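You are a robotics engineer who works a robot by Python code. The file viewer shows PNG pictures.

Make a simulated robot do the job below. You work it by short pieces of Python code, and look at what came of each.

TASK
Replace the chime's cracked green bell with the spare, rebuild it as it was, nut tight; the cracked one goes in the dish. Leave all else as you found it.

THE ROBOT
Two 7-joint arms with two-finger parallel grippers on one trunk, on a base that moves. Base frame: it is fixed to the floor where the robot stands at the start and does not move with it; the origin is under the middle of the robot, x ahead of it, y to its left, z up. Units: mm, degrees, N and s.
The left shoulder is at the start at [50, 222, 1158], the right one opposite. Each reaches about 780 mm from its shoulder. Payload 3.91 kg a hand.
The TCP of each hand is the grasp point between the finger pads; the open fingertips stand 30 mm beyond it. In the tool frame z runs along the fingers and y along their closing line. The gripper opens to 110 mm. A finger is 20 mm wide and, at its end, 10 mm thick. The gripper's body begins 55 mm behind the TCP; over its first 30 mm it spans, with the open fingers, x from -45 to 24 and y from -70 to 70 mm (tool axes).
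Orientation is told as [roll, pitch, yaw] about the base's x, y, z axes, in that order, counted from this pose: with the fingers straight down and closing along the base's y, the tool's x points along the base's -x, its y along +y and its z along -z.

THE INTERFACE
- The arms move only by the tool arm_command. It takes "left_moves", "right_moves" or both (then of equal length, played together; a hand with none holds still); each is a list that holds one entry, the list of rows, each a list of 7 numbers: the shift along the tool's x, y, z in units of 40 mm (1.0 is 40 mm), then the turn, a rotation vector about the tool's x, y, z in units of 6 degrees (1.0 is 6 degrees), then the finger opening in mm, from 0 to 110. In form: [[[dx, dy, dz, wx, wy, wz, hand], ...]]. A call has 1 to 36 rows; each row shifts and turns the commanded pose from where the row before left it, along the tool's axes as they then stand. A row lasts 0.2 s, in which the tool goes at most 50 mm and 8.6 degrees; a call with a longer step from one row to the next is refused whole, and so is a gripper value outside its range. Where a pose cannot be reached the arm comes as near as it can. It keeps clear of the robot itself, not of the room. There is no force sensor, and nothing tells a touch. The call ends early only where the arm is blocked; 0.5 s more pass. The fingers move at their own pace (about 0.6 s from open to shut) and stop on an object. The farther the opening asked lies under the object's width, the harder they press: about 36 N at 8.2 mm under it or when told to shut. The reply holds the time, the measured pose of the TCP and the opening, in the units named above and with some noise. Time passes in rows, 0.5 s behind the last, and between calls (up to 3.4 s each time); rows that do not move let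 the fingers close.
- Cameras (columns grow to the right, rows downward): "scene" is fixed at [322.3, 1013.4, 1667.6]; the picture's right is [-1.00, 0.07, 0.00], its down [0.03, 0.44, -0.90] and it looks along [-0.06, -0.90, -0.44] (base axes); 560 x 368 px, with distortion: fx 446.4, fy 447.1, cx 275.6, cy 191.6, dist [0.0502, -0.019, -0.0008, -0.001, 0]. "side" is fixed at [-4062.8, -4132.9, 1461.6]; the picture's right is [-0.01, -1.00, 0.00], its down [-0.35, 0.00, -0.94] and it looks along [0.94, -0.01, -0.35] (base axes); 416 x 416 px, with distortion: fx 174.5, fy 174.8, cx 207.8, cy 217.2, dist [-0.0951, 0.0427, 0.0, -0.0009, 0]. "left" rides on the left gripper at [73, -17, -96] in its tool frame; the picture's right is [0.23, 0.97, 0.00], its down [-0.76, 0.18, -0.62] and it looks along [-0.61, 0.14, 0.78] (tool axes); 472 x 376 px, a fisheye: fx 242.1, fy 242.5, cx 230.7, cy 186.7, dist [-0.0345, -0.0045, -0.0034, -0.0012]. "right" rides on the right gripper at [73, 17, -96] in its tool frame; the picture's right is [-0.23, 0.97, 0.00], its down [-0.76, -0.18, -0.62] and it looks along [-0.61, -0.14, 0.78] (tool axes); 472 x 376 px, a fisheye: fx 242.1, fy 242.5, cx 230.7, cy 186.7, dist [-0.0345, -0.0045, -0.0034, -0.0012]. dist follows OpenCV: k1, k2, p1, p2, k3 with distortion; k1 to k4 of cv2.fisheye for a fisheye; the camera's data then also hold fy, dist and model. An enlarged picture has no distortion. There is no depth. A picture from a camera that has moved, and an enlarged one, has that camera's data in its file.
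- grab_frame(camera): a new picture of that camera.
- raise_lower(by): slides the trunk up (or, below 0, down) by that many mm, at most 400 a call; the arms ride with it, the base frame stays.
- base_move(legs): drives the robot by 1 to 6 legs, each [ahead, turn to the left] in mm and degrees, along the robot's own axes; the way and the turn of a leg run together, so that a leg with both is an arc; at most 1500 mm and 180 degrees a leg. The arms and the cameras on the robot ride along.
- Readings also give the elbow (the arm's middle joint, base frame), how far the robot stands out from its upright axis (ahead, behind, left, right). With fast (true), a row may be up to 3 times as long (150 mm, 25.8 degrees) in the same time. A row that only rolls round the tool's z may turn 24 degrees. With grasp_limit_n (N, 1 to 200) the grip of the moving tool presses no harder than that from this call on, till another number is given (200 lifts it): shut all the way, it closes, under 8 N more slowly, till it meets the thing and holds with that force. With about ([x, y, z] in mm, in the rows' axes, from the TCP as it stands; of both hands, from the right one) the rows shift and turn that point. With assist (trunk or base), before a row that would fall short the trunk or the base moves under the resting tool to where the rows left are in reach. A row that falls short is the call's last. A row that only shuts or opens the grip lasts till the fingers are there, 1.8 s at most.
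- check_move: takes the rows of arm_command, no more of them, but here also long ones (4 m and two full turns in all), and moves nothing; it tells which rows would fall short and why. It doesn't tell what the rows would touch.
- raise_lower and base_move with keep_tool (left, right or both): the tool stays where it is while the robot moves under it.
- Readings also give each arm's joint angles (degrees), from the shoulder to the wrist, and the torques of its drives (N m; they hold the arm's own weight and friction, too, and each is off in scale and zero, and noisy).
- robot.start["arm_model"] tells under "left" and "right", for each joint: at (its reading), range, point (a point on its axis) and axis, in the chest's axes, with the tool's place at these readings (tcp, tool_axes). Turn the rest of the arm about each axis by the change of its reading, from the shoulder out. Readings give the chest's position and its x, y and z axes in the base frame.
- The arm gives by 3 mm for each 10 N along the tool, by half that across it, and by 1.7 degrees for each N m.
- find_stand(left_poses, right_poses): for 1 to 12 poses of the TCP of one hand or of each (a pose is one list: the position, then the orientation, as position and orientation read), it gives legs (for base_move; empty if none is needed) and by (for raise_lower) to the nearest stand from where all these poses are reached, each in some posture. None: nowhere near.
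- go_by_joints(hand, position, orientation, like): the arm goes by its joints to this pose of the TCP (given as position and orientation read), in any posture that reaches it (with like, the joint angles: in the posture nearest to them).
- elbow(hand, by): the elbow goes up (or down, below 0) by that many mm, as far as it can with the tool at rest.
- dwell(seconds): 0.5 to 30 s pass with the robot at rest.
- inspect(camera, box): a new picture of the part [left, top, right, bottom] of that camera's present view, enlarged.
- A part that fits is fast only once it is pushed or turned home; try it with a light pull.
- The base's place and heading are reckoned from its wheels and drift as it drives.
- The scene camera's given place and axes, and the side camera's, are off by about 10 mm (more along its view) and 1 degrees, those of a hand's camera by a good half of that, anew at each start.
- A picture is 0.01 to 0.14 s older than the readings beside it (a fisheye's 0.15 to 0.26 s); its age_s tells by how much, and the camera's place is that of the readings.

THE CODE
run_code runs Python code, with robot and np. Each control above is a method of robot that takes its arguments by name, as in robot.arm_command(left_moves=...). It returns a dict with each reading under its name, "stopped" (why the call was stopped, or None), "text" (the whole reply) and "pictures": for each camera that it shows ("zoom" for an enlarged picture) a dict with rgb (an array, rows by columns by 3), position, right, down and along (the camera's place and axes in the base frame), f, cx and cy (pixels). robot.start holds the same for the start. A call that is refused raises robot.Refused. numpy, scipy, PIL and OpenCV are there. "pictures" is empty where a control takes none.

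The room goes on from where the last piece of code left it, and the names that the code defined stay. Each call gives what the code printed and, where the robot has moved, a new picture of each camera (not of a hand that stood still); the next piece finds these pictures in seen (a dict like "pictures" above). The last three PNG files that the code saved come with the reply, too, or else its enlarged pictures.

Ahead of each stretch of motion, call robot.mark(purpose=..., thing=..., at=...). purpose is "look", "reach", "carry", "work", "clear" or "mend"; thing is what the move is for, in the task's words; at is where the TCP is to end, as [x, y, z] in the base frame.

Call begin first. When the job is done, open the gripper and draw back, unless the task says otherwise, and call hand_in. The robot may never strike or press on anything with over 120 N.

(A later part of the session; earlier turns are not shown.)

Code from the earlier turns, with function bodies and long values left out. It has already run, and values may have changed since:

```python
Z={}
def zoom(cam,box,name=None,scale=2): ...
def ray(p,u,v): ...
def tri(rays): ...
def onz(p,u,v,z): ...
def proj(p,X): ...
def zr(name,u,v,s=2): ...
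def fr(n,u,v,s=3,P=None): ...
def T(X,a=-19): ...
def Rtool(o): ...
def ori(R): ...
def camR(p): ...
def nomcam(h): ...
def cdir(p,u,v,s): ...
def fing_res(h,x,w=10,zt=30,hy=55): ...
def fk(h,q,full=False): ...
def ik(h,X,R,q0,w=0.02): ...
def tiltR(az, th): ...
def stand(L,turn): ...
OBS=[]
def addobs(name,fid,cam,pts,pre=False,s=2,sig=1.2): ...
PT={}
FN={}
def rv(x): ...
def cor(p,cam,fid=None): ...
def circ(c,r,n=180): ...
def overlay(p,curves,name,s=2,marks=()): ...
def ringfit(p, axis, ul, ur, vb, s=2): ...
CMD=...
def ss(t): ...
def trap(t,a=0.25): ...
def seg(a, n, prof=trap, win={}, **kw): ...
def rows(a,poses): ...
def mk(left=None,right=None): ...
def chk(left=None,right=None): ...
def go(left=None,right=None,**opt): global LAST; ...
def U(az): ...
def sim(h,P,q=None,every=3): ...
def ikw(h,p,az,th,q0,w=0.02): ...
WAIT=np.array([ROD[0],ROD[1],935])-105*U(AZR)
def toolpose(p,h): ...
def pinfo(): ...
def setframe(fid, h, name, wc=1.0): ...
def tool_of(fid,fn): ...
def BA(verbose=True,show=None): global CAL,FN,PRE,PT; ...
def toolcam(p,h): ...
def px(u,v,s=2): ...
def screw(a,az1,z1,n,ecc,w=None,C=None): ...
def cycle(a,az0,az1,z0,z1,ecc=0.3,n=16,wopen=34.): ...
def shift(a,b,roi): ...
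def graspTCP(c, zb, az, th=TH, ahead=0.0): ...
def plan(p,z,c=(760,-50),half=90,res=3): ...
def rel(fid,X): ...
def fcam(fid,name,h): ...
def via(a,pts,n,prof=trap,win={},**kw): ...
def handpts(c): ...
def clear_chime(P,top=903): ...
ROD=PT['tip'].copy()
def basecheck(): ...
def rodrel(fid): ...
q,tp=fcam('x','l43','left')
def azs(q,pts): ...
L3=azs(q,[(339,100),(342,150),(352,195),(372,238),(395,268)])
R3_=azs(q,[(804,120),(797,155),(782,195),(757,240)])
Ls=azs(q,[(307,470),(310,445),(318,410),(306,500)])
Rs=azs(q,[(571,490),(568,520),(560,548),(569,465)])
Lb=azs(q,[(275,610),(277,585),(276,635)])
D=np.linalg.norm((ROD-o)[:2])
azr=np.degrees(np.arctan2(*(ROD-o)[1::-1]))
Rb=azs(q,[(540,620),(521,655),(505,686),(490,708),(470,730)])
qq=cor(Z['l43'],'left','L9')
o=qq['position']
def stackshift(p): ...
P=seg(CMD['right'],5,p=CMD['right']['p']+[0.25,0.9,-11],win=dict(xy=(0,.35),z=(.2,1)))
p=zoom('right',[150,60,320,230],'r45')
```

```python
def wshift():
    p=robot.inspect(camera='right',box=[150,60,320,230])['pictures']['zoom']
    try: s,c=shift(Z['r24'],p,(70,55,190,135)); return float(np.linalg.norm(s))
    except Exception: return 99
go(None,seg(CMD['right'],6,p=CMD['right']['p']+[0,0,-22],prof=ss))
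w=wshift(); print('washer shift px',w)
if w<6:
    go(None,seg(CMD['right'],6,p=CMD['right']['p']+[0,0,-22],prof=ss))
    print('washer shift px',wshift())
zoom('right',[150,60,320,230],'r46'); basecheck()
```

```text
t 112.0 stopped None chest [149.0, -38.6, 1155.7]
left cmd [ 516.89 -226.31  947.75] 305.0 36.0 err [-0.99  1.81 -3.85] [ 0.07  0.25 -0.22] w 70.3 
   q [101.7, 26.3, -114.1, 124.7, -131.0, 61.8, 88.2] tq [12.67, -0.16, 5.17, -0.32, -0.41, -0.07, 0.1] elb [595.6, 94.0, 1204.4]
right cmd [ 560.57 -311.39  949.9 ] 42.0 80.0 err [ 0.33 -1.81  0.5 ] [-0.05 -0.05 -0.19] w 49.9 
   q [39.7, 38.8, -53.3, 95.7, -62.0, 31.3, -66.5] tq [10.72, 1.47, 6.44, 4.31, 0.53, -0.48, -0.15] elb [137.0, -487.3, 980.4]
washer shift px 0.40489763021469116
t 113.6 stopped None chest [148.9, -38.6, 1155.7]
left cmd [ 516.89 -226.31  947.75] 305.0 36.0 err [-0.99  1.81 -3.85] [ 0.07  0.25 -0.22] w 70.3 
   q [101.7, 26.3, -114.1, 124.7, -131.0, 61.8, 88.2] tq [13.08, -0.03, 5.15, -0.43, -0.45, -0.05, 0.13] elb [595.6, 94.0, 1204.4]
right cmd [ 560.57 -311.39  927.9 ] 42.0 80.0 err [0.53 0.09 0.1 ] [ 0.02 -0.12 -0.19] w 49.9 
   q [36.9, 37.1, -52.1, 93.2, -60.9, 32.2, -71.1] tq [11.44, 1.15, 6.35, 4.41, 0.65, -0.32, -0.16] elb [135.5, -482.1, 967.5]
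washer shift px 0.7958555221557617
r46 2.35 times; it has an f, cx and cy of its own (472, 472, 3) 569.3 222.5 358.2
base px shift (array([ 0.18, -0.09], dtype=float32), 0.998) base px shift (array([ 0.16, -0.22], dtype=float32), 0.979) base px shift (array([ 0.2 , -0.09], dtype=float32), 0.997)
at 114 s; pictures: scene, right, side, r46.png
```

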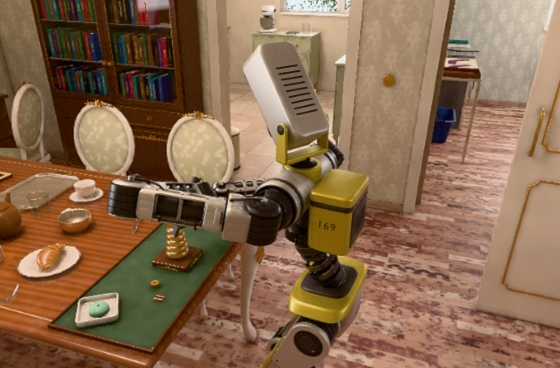

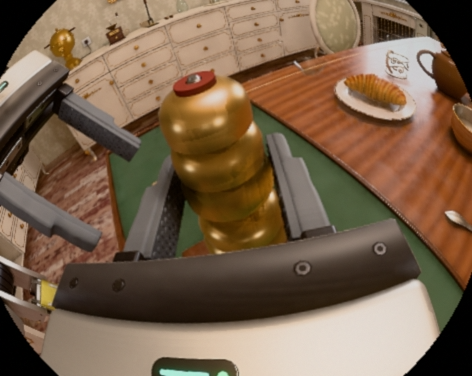

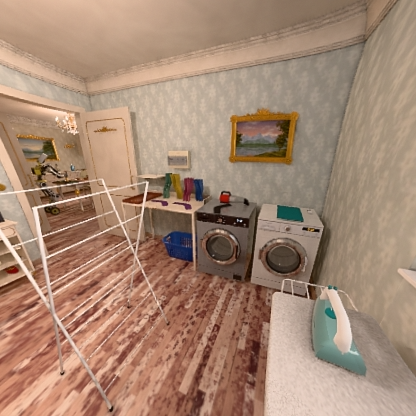

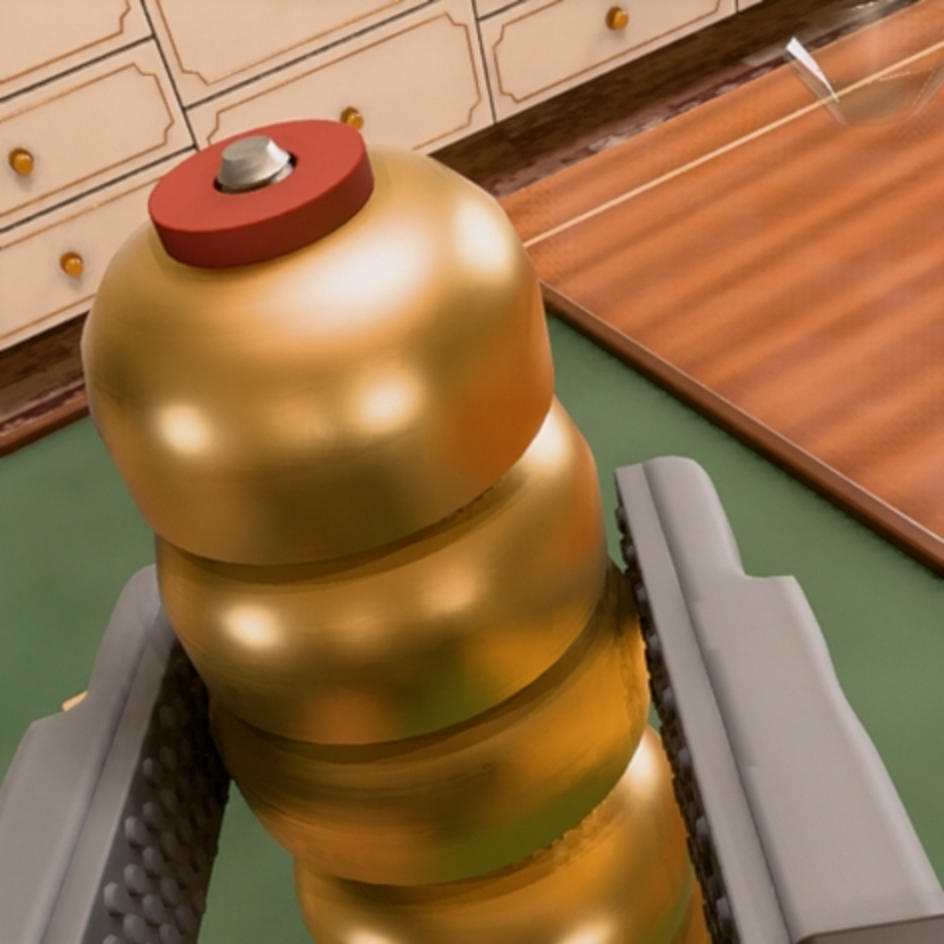

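```python
go(None,seg(CMD['right'],5,p=CMD['right']['p']+[0,-0.4,-14.6],prof=ss))
p=zoom('right',[150,25,240,115],'r47')
print('vs. before lifting, px shift of rod tip',shift(Z['r17'],p,(155,120,250,230)),'washer',shift(Z['r17'],p,(170,310,345,400)))
```

```text
t 114.9 stopped None chest [148.8, -38.6, 1155.7]
left cmd [ 516.89 -226.31  947.75] 305.0 36.0 err [-1.09  1.91 -3.75] [ 0.07  0.25 -0.22] w 70.3 
   q [101.7, 26.3, -114.1, 124.7, -131.0, 61.8, 88.2] tq [12.76, -0.04, 5.01, -0.47, -0.48, -0.05, 0.11] elb [595.6, 94.0, 1204.4]
right cmd [ 560.57 -311.79  913.3 ] 42.0 80.0 err [1.13 1.09 1.3 ] [-0.03 -0.17 -0.09] w 49.9 
   q [35.3, 35.7, -51.1, 91.0, -60.0, 33.2, -74.4] tq [9.57, 1.64, 5.41, 3.72, 0.45, -0.16, -0.17] elb [133.8, -469.9, 960.3]
r47 3.55 times; it has an f, cx and cy of its own (472, 472, 3) 860.5 399.7 735.0
vs. before lifting, px shift of rod tip (array([0.87, 2.22], dtype=float32), 0.599) washer (array([3.06, 3.79], dtype=float32), 0.851)
at 115 s; pictures: scene, right, side, r47.png
```

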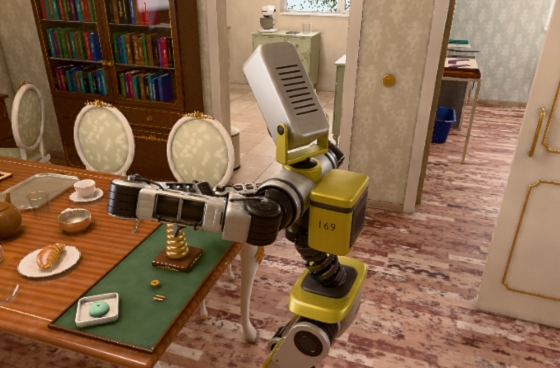

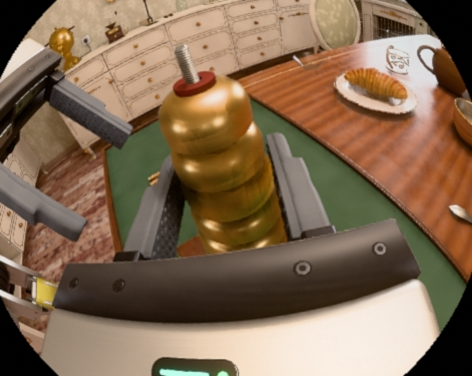

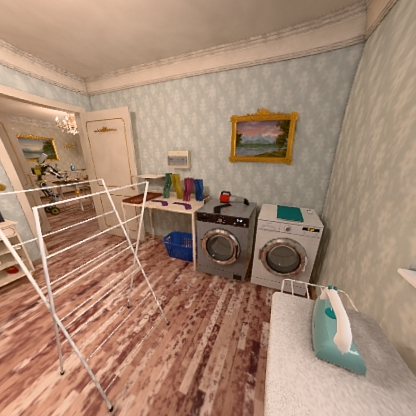

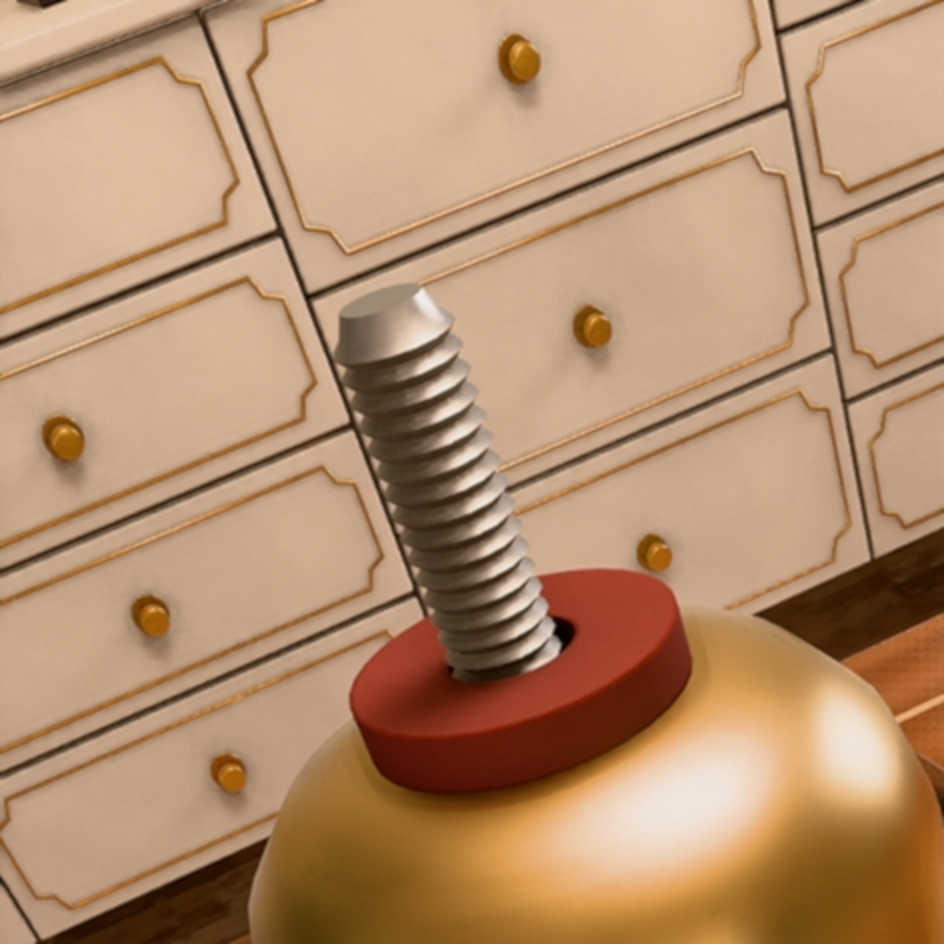

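```python
a=dict(CMD['right'],p=CMD['right']['p']+[-0.3,-0.3,-1.5])
PR=[a,a,dict(a,w=55.),dict(a,w=70.)]
PR+=seg(PR[-1],10,p=WAIT,w=80,win=dict(z=(.35,1)))
NP=np.array([623.8,-160.0,802.3])
l=CMD['left']
PL=via(l,[l['p']+[55,45,-10],NP+[-2,0,55],NP],17,az=340,th=0,w=40,win=dict(az=(.1,.7),th=(0,.7),w=(0,.5)))
clear_chime(PL,top=970); chk(PL,PR)
robot.mark(purpose='reach',thing='nut',at=NP.tolist())
go(PL,PR)
pinfo()
zoom('left',[170,100,290,220],'l48')
zoom('right',[150,0,280,130],'r48')
zoom('right',[150,95,330,265],'r49')
```

```text
clearance [48, 46, 45, 45, 48, 55, 60, 62, 41, 49, 55, 57, 58, 31, 31, 31, 31]
left_moves 17 max step 22.022102424776612 6.098648269439793
right_moves 17 max step 13.00122679491583 0.0
every row is in reach
t 118.5 stopped None chest [149.5, -38.5, 1158.0]
left cmd [ 623.8 -160.   802.3] 340.0 0.0 err [-0.3  2.1 -1.8] [ 0.03  0.09 -0.2 ] w 39.7 
   q [86.6, 25.8, -117.8, 83.6, -89.8, 60.6, 68.2] tq [15.37, -0.69, 4.61, -0.56, 0.08, -0.06, 0.12] elb [597.7, 92.8, 1131.5]
right cmd [ 494.56 -374.67  935.  ] 42.0 80.0 err [ 1.34 -0.03  2.6 ] [-0.08  0.06  0.  ] w 79.5 
   q [27.8, 49.1, -41.3, 98.5, -51.4, 40.3, -78.3] tq [8.6, 4.11, 5.56, 3.54, 0.49, -0.15, -0.13] elb [68.5, -495.1, 984.5]
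left cam-tool minus cmd [-0.89  2.11 -1.52] [ 0.08  0.13 -0.22]
right cam-tool minus cmd [2.05 1.17 1.56] [-0.13  0.15  0.1 ]
l48 3.65 times; it has an f, cx and cy of its own (472, 472, 3) 884.1 238.8 343.3
r48 2.33 times; it has an f, cx and cy of its own (472, 472, 3) 563.6 290.2 606.6
r49 2.34 times; it has an f, cx and cy of its own (472, 472, 3) 565.5 208.5 255.2
at 119 s; pictures: scene, right, left, side, l48.png, r48.png, r49.png
```

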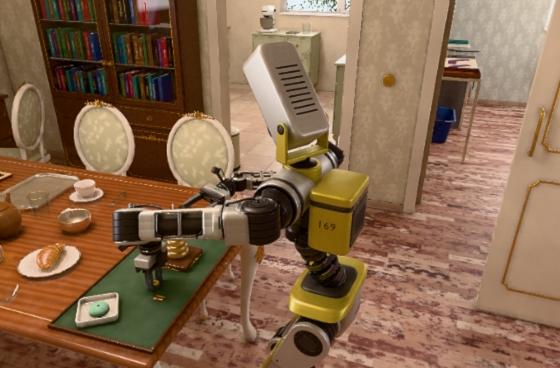

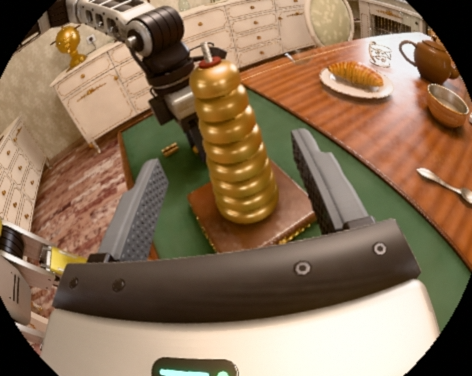

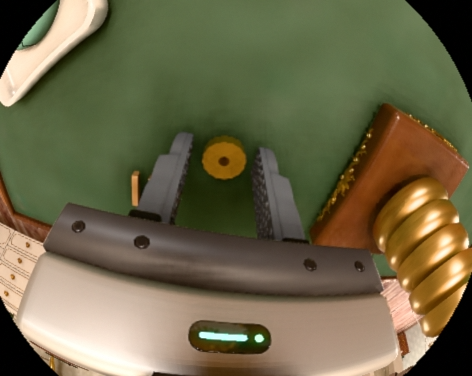

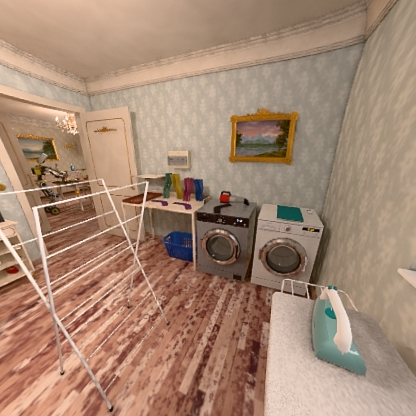

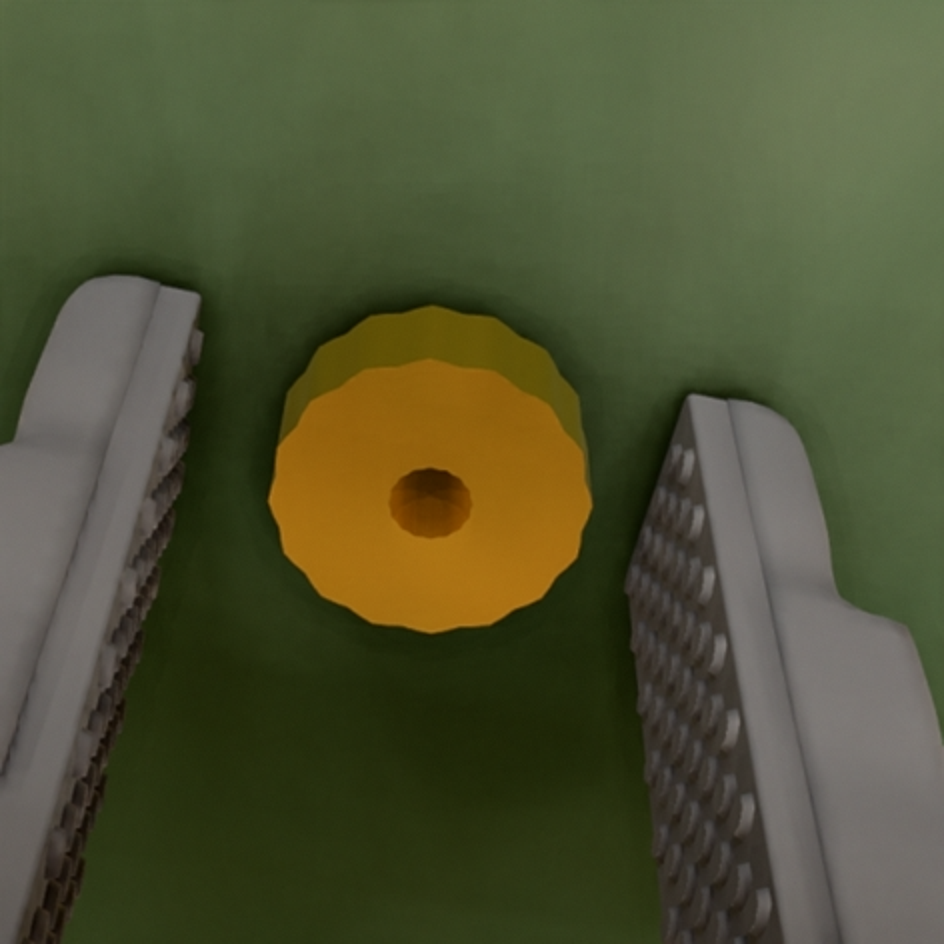

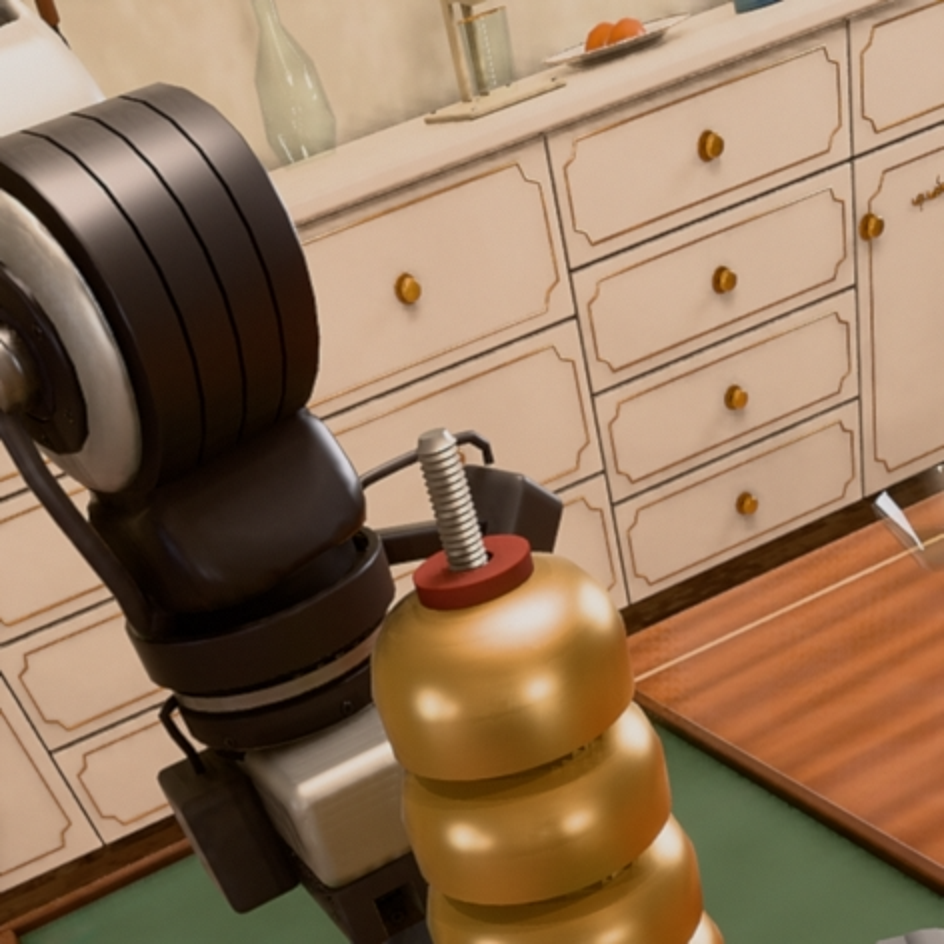

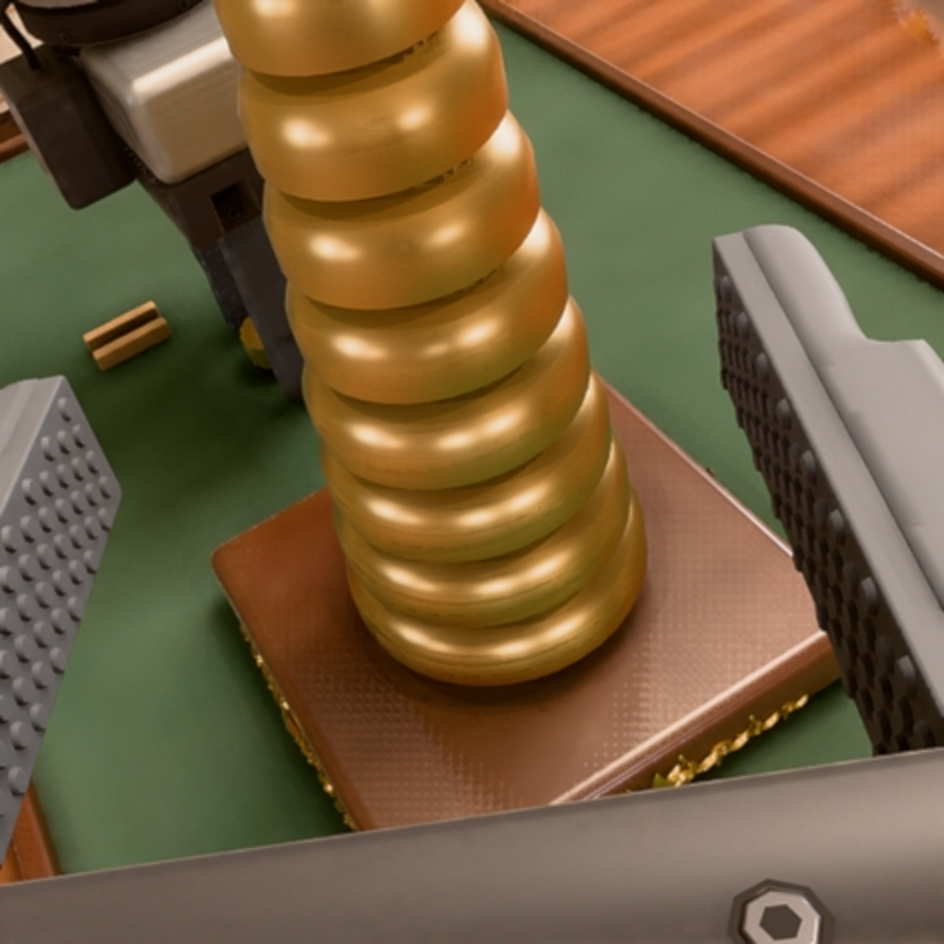

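```python
def nut_in_tool(name,c,l,r):
    q=toolcam(Z[name],'left')
    best=min(np.arange(14,24,.05),key=lambda z:abs(np.linalg.norm(onz(q,*px(*l),z)-onz(q,*px(*r),z))-ND))
    return onz(q,*px(*c),best)
q=toolcam(Z['l9'],'left'); ND=np.linalg.norm(onz(q,*px(258,533),18.8)-onz(q,*px(579,514),18.8)); print(ND)
X=nut_in_tool('l48',(431,503),(269,499),(593,505)); print('nut in tool',X, nut_in_tool('l9',(418,525),(258,533),(579,514)))
d=tiltR(340,0)@np.array([X[0],X[1],0]); print(d)
a=dict(CMD['left'],p=CMD['left']['p']+d,w=31.)
P=[a,dict(a,w=0.)]
OV=np.array([ROD[0]+0.5,ROD[1]-1.5,984.7+4+14+18.3+1.5])
Q=seg(P[-1],20,p=OV+[0,0,12],az=434,win=dict(z=(0,.75),xy=(.4,1),az=(.25,1)))
clear_chime([dict(c,w=24) for c in Q],top=970)
P+=Q+seg(Q[-1],4,p=OV,prof=ss)
chk(P)
robot.mark(purpose='carry',thing='nut',at=OV.round(1).tolist())
go(P,grasp_limit_n=36)
pinfo()
zoom('left',[170,100,290,220],'l50')
zoom('right',[170,5,250,85],'r50')
zoom('scene',[160,190,188,218],'s50')
```

```text
26.50245068572142
nut in tool [ 0.44  0.53 19.35] [-1.54 -0.14 18.8 ]
[ 0.23 -0.65  0.  ]
clearance [38, 38, 57, 57, 57, 56, 54, 77, 90, 81, 75, 84, 1046, 1027, 1010, 1010, 1002, 1011, 1011, 1011]
left_moves 26 max step 25.60162589623047 8.355555555555622
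every row is in reach
t 124.4 stopped None chest [149.4, -38.5, 1158.0]
left cmd [ 571.39 -304.85 1022.5 ] 434.0 0.0 err [-0.49  1.25 -0.7 ] [-0.03 -0.1   0.  ] w 24.5 
   q [109.5, 2.0, -111.1, 66.3, -63.6, 80.4, 162.1] tq [15.84, 1.44, 4.17, -2.2, -0.03, -0.06, 0.16] elb [544.2, -18.6, 1251.2]
right cmd [ 494.56 -374.67  935.  ] 42.0 80.0 err [ 1.54 -0.23  2.3 ] [-0.08  0.06  0.  ] w 79.5 
   q [27.8, 49.0, -41.3, 98.4, -51.4, 40.4, -78.4] tq [8.63, 4.39, 5.46, 3.64, 0.5, -0.15, -0.13] elb [68.5, -495.1, 984.5]
left cam-tool minus cmd [ 0.6   1.52 -0.32] [ 0.01 -0.04 -0.15]
right cam-tool minus cmd [2.15 0.99 1.27] [-0.12  0.14  0.11]
l50 3.65 times; it has an f, cx and cy of its own (472, 472, 3) 884.1 238.8 343.3
r50 3.56 times; it has an f, cx and cy of its own (472, 472, 3) 861.3 335.5 859.7
s50 13.23 times; it has an f, cx and cy of its own (369, 560, 3) 5903.7 1619.0 20.5
at 124 s; pictures: scene, left, side, l50.png, r50.png, s50.png
```

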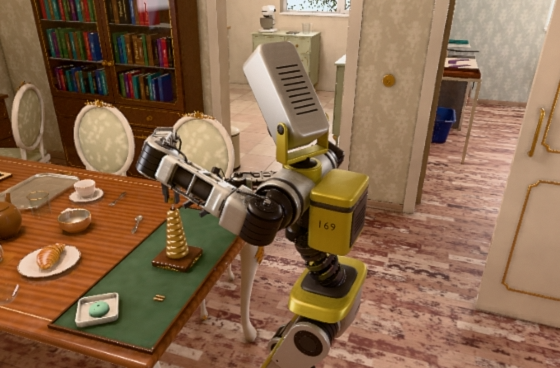

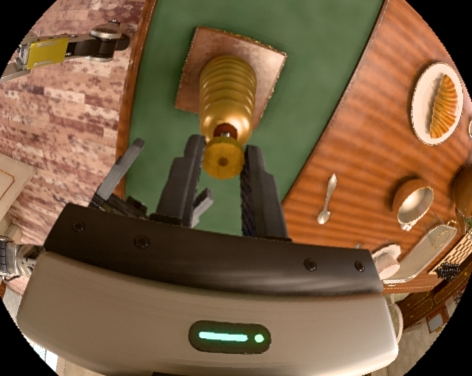

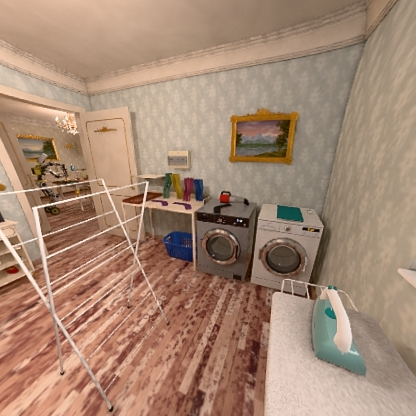

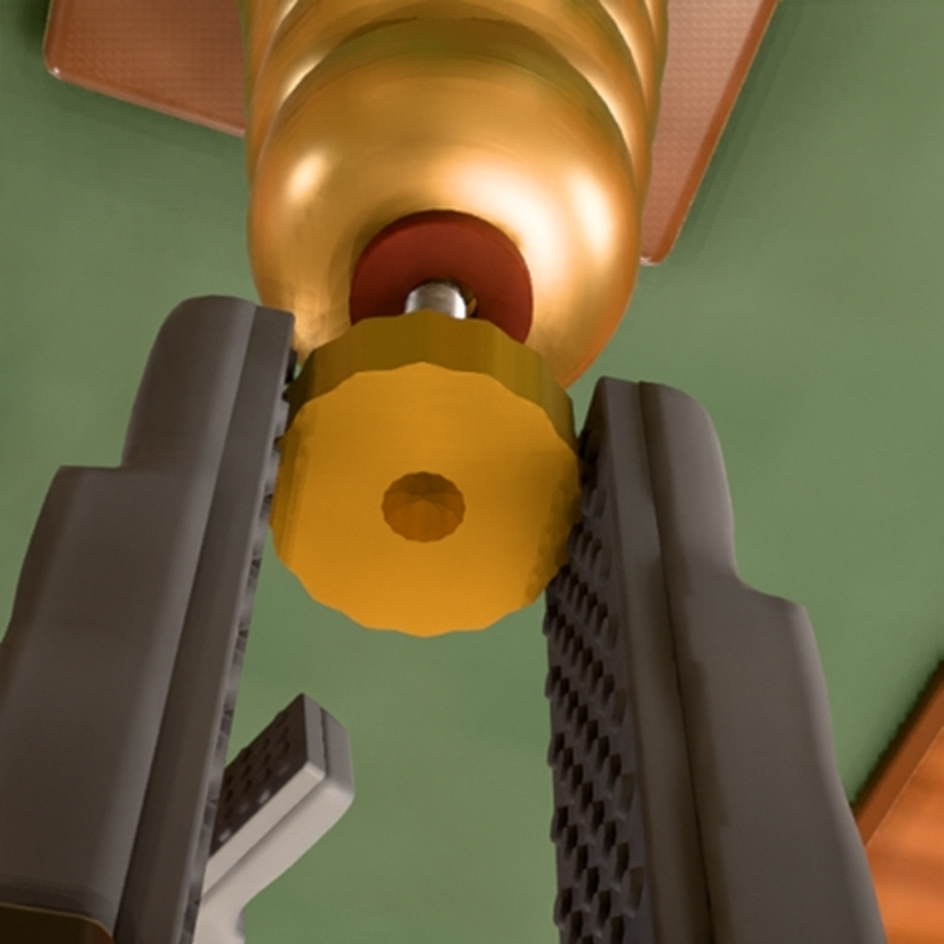

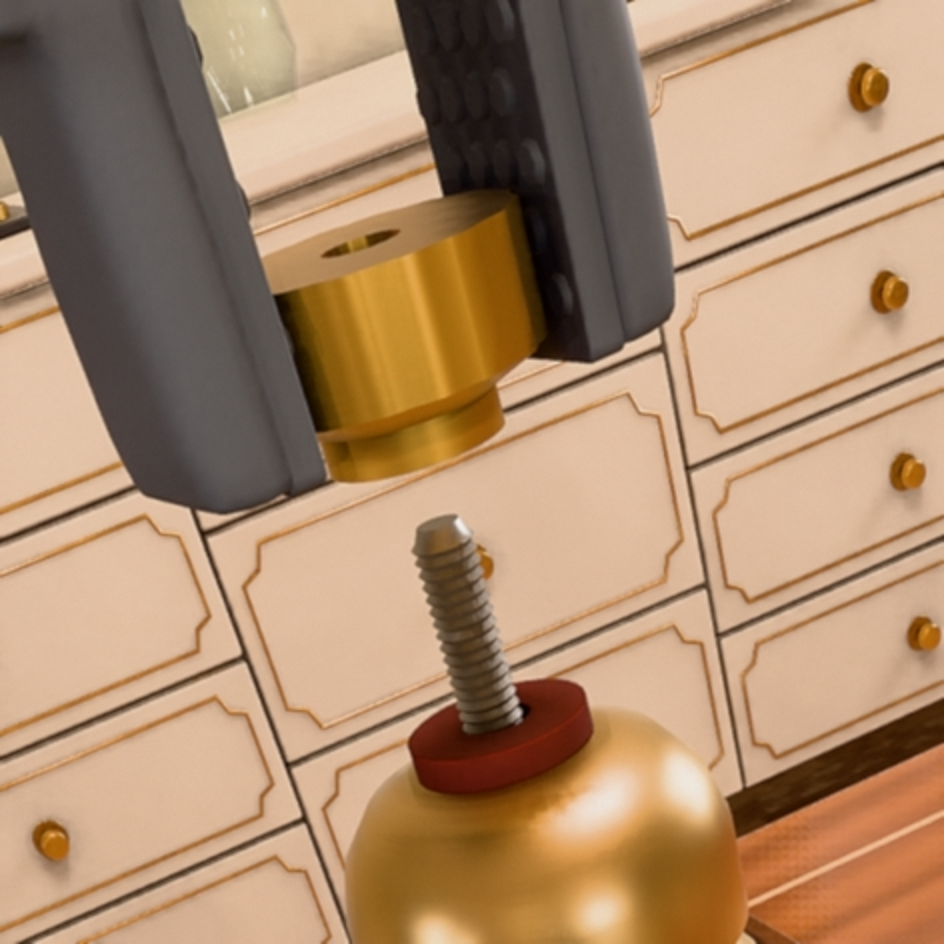

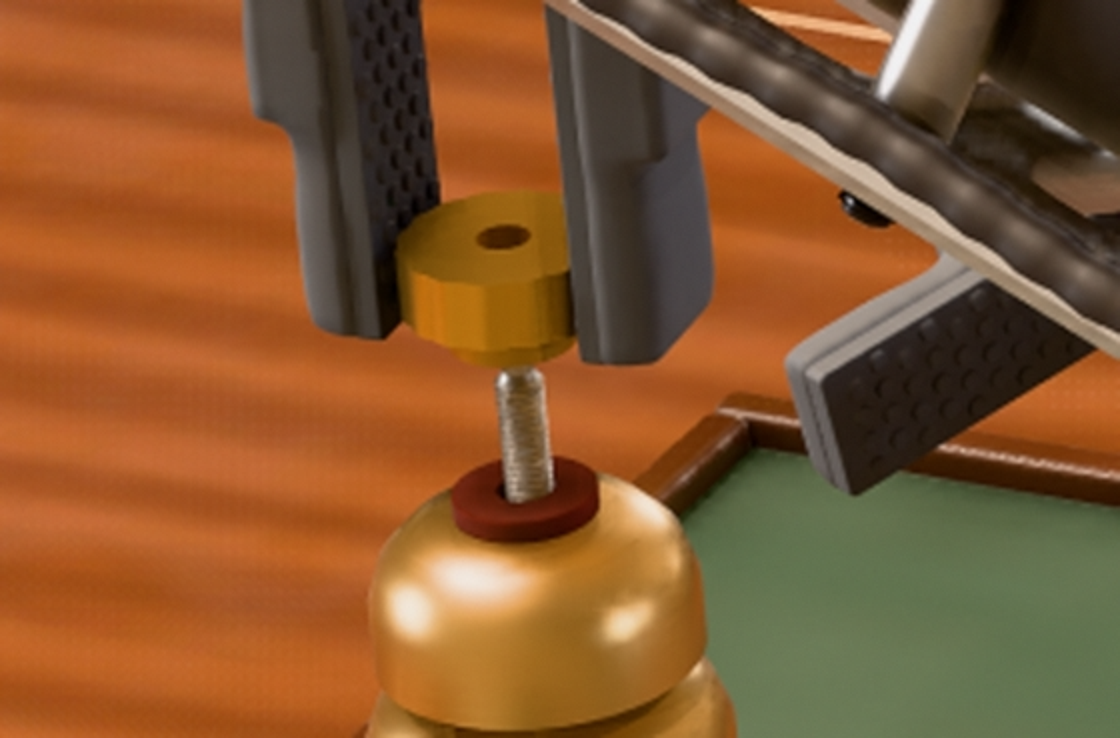

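```python
def relpos(rn,rtip,rhole,sn,stip,shole):
    qr,_=fcam('x',rn,'right'); qs=cor(Z[sn],'scene')
    A,ea=tri([ray(qr,*px(*rtip)),ray(qs,*px(*stip))]); B,eb=tri([ray(qr,*px(*rhole)),ray(qs,*px(*shole))])
    print('tip',A,ea,'hole',B,eb,'hole-tip',B-A); return B-A
d=relpos('r50',(438,522),(361,243),'s50',(518,373),(503,236))
print(nut_in_tool('l50',(424,507),(264,504),(585,510)))
q,tp=fcam('x','l50','left'); print(tp[0])
```

```text
tip [ 570.67 -303.36  984.38] [0.2, 0.2] hole [ 570.77 -303.17 1003.7 ] [0.4, 0.4] hole-tip [ 0.1   0.19 19.32]
[-0.61  0.13 20.2 ]
[ 571.03 -303.44 1021.2 ]
at 124 s; pictures: none, as the robot has not moved
```

```python
robot.mark(purpose='work',thing='nut',at=(CMD['left']['p']+[0,0,-21]).round(1).tolist())
go(seg(CMD['left'],6,p=CMD['left']['p']+[-0.1,-0.15,-17.5],prof=ss))
pinfo(); basecheck()
zoom('right',[170,15,250,95],'r51')
zoom('scene',[160,190,188,218],'s51')
```

```text
t 125.9 stopped None chest [148.5, -38.7, 1157.9]
left cmd [ 571.29 -305.   1005.  ] 434.0 0.0 err [-0.49  1.7   2.4 ] [-0.12 -0.07 -0.2 ] w 24.5 
   q [108.1, 1.9, -111.8, 66.7, -64.5, 78.8, 162.4] tq [13.47, 1.24, 2.81, -2.66, -0.31, -0.31, 0.06] elb [544.8, -18.7, 1240.9]
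right cmd [ 494.56 -374.67  935.  ] 42.0 80.0 err [ 1.14 -0.13  2.6 ] [-0.09  0.05  0.2 ] w 79.5 
   q [27.8, 49.0, -41.3, 98.4, -51.4, 40.4, -78.4] tq [8.25, 4.26, 5.51, 3.52, 0.49, -0.13, -0.16] elb [68.5, -495.1, 984.5]
left cam-tool minus cmd [-0.92  1.17  2.86] [-0.05 -0.04 -0.09]
right cam-tool minus cmd [1.81 1.13 1.66] [-0.16  0.11  0.11]
base px shift (array([ 0.14, -0.05], dtype=float32), 0.998) base px shift (array([ 0.09, -0.12], dtype=float32), 0.995) base px shift (array([ 0.17, -0.12], dtype=float32), 0.997) 
r51 3.82 times; it has an f, cx and cy of its own (472, 472, 3) 924.2 339.1 842.1
s51 13.23 times; it has an f, cx and cy of its own (369, 560, 3) 5903.7 1619.0 20.5
at 126 s; pictures: scene, left, side, r51.png, s51.png
```

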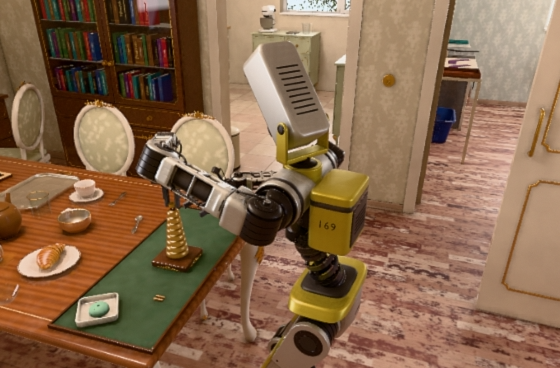

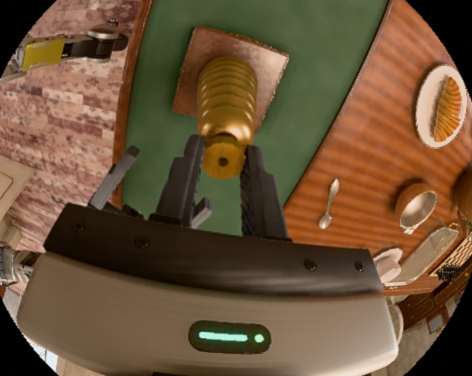

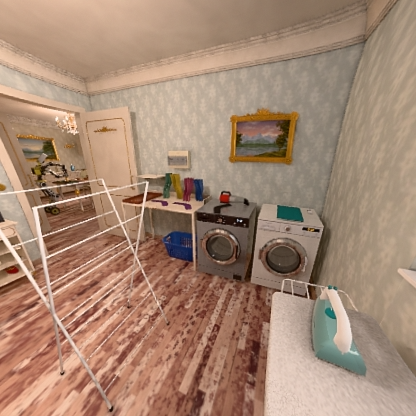

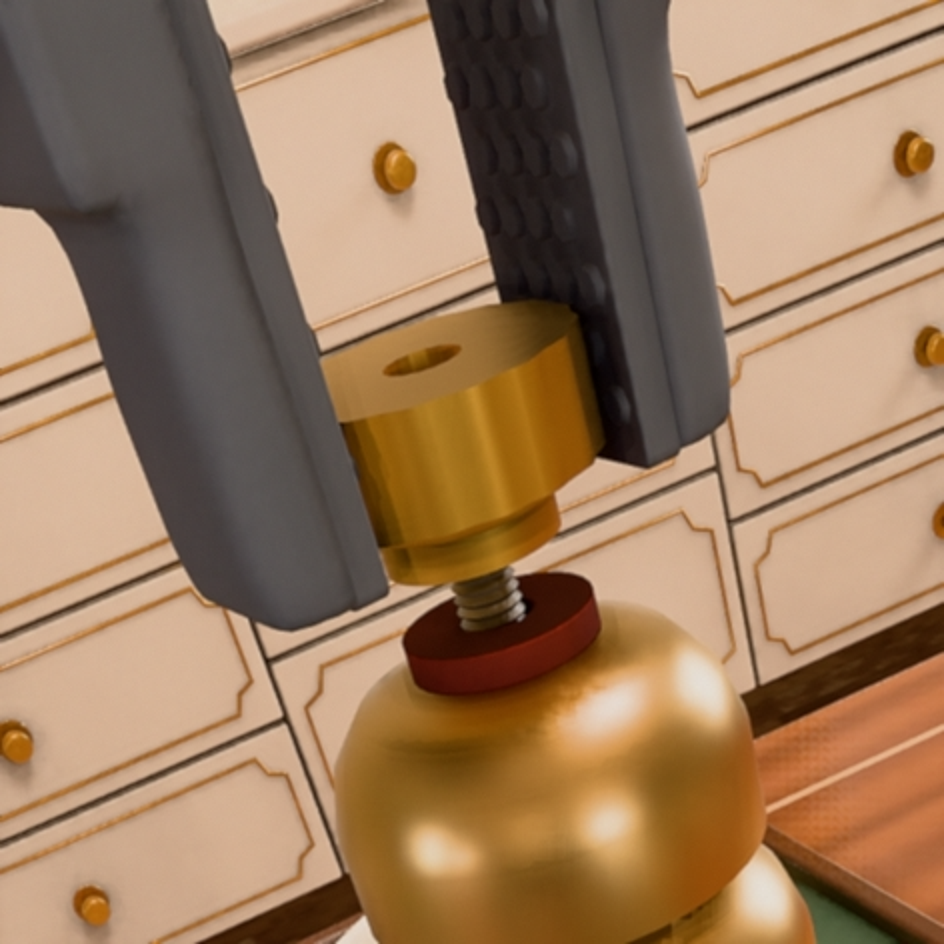

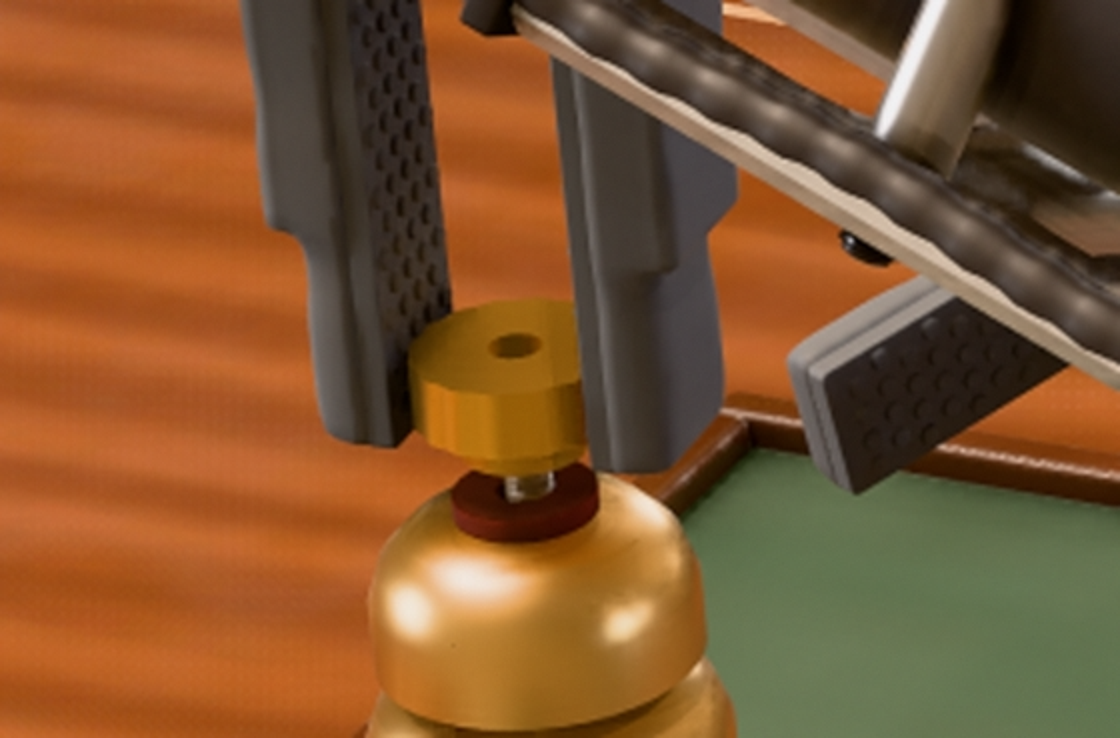

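```python
NC=np.array([571.2,-305.1,0])
P=screw(CMD['left'],108,1005.0,17,0.3)
chk(P); go(P)
pinfo(); basecheck()
zoom('right',[170,15,250,95],'r52')
zoom('left',[170,100,290,220],'l52')
```

```text
left_moves 17 max step 0.11736514275220478 22.560553633218053
every row is in reach
t 129.8 stopped None chest [148.4, -39.1, 1159.1]
left cmd [ 571.11 -304.81 1005.  ] 108.0 0.0 err [-0.41  1.91 -0.3 ] [-0.29 -0.09 -0.3 ] w 24.5 
   q [95.7, 4.7, -91.9, 67.2, -84.3, 90.6, -159.9] tq [15.02, 0.01, 4.29, -0.24, 0.18, 0.05, 0.04] elb [561.6, -11.8, 1189.8]
right cmd [ 494.56 -374.67  935.  ] 42.0 80.0 err [ 1.44 -0.23  2.5 ] [-0.16  0.12  0.  ] w 79.5 
   q [27.5, 48.8, -41.3, 98.1, -51.3, 40.5, -78.8] tq [8.42, 4.4, 5.54, 3.57, 0.49, -0.13, -0.13] elb [69.2, -497.5, 986.1]
left cam-tool minus cmd [-0.58  1.53  1.6 ] [-0.21 -0.09 -0.23]
right cam-tool minus cmd [2.07 0.97 1.47] [-0.13  0.13  0.11]
base px shift (array([ 0.15, -0.09], dtype=float32), 0.998) base px shift (array([ 0.1 , -0.11], dtype=float32), 0.996) base px shift (array([ 0.18, -0.13], dtype=float32), 0.997) 
r52 3.82 times; it has an f, cx and cy of its own (472, 472, 3) 924.2 339.1 842.1
l52 3.65 times; it has an f, cx and cy of its own (472, 472, 3) 884.1 238.8 343.3
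at 130 s; pictures: scene, left, side, r52.png, l52.png
```

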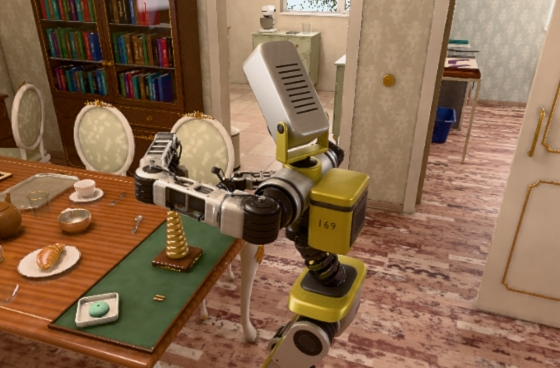

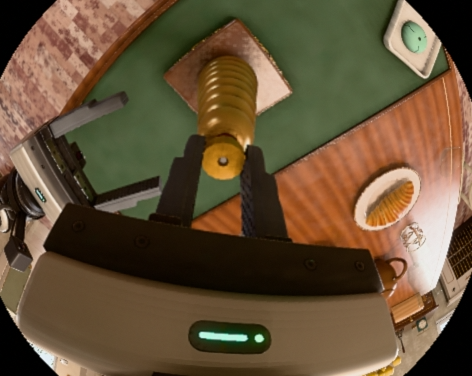

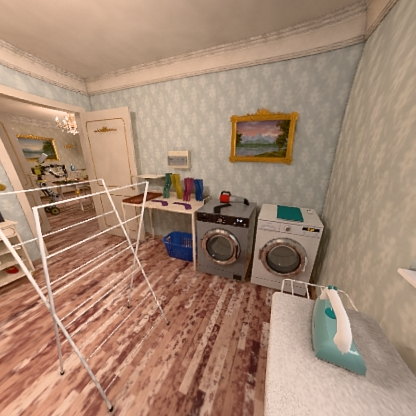

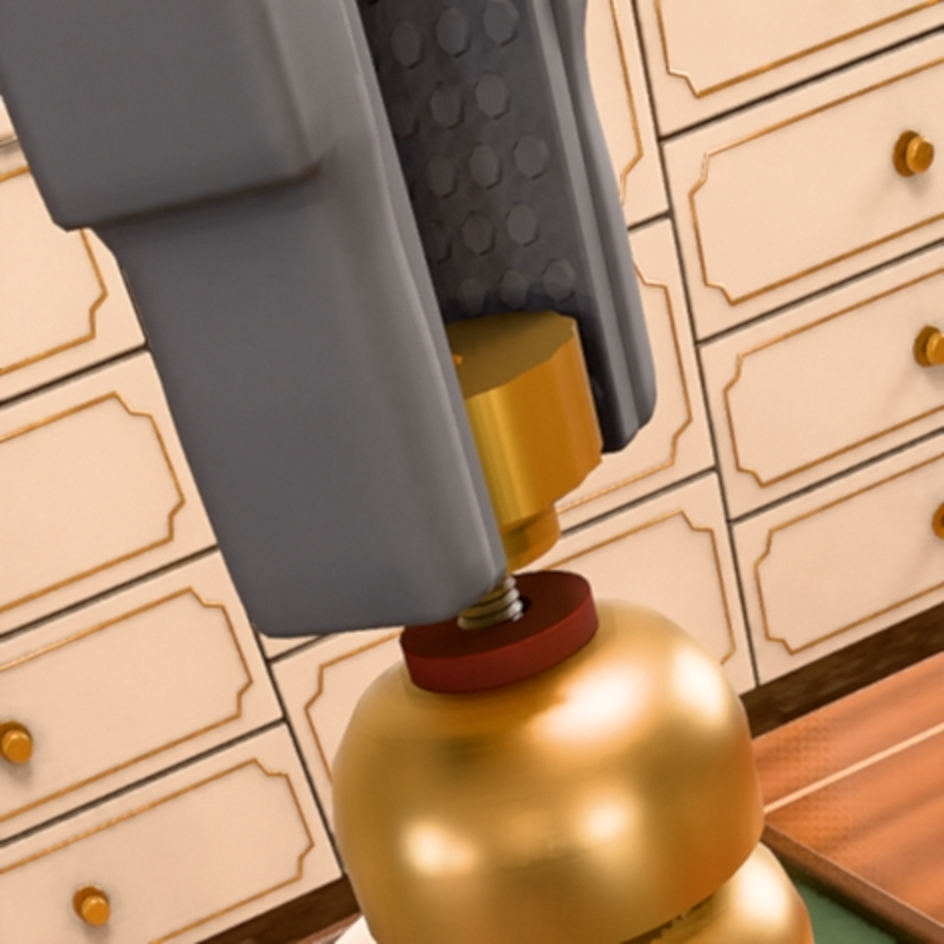

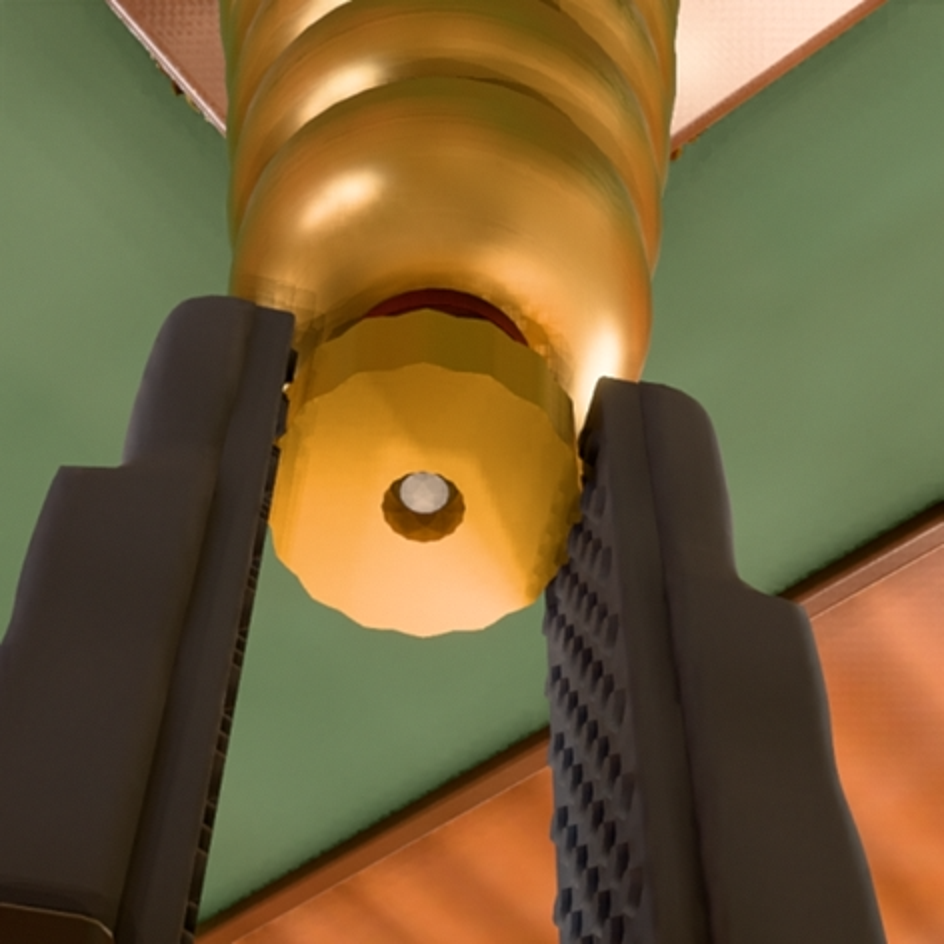

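```python
go(cycle(CMD['left'],434,108,1005.6,1004.4))
zoom('left',[195,135,255,195],'l53',scale=1.5)
go(cycle(CMD['left'],434,108,1004.7,1003.5))
pinfo(); basecheck()
zoom('right',[170,15,250,95],'r54')
zoom('left',[170,100,290,220],'l54')
```

```text
t 138.6 stopped None chest [149.1, -38.6, 1159.0]
left cmd [ 571.11 -304.81 1004.4 ] 108.0 0.0 err [-0.81  2.01 -1.8 ] [ 0.03 -0.1  -0.1 ] w 23.3 
   q [95.6, 4.6, -92.1, 67.2, -84.3, 90.6, -159.9] tq [19.28, 0.32, 6.21, -1.21, 0.01, 0.12, 0.18] elb [563.0, -14.7, 1186.4]
right cmd [ 494.56 -374.67  935.  ] 42.0 80.0 err [ 1.64 -0.33  2.2 ] [-0.15  0.14  0.  ] w 79.5 
   q [27.7, 49.0, -41.3, 98.3, -51.3, 40.5, -78.5] tq [8.48, 4.72, 5.46, 3.65, 0.49, -0.14, -0.12] elb [66.7, -496.6, 981.7]
l53 7.27 times; it has an f, cx and cy of its own (472, 472, 3) 1760.8 278.5 397.8
t 147.2 stopped None chest [148.9, -38.3, 1155.4]
left cmd [ 571.11 -304.81 1003.5 ] 108.0 0.0 err [-0.91  2.31 -1.  ] [ 0.1   0.03 -0.4 ] w 24.2 
   q [96.3, 4.5, -92.8, 67.0, -83.3, 90.4, -160.3] tq [16.38, 0.95, 5.29, -1.44, -0.28, -0.13, 0.04] elb [561.8, -15.6, 1187.8]
right cmd [ 494.56 -374.67  935.  ] 42.0 80.0 err [ 1.24 -0.23  2.4 ] [-0.15  0.14  0.3 ] w 79.5 
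   q [28.5, 49.6, -42.4, 98.6, -50.4, 39.9, -78.7] tq [8.5, 4.37, 5.48, 3.59, 0.49, -0.16, -0.13] elb [67.5, -500.0, 985.6]
left cam-tool minus cmd [ 0.16  1.55 -0.82] [ 0.09  0.04 -0.35]
right cam-tool minus cmd [1.98 0.96 1.37] [-0.13  0.13  0.1 ]
base px shift (array([ 0.07, -0.16], dtype=float32), 0.998) base px shift (array([ 0.05, -0.14], dtype=float32), 0.995) base px shift (array([ 0.06, -0.17], dtype=float32), 0.996) 
r54 3.82 times; it has an f, cx and cy of its own (472, 472, 3) 924.2 339.1 842.1
l54 3.65 times; it has an f, cx and cy of its own (472, 472, 3) 884.1 238.8 343.3
at 147 s; pictures: scene, left, side, l53.png, r54.png, l54.png
```

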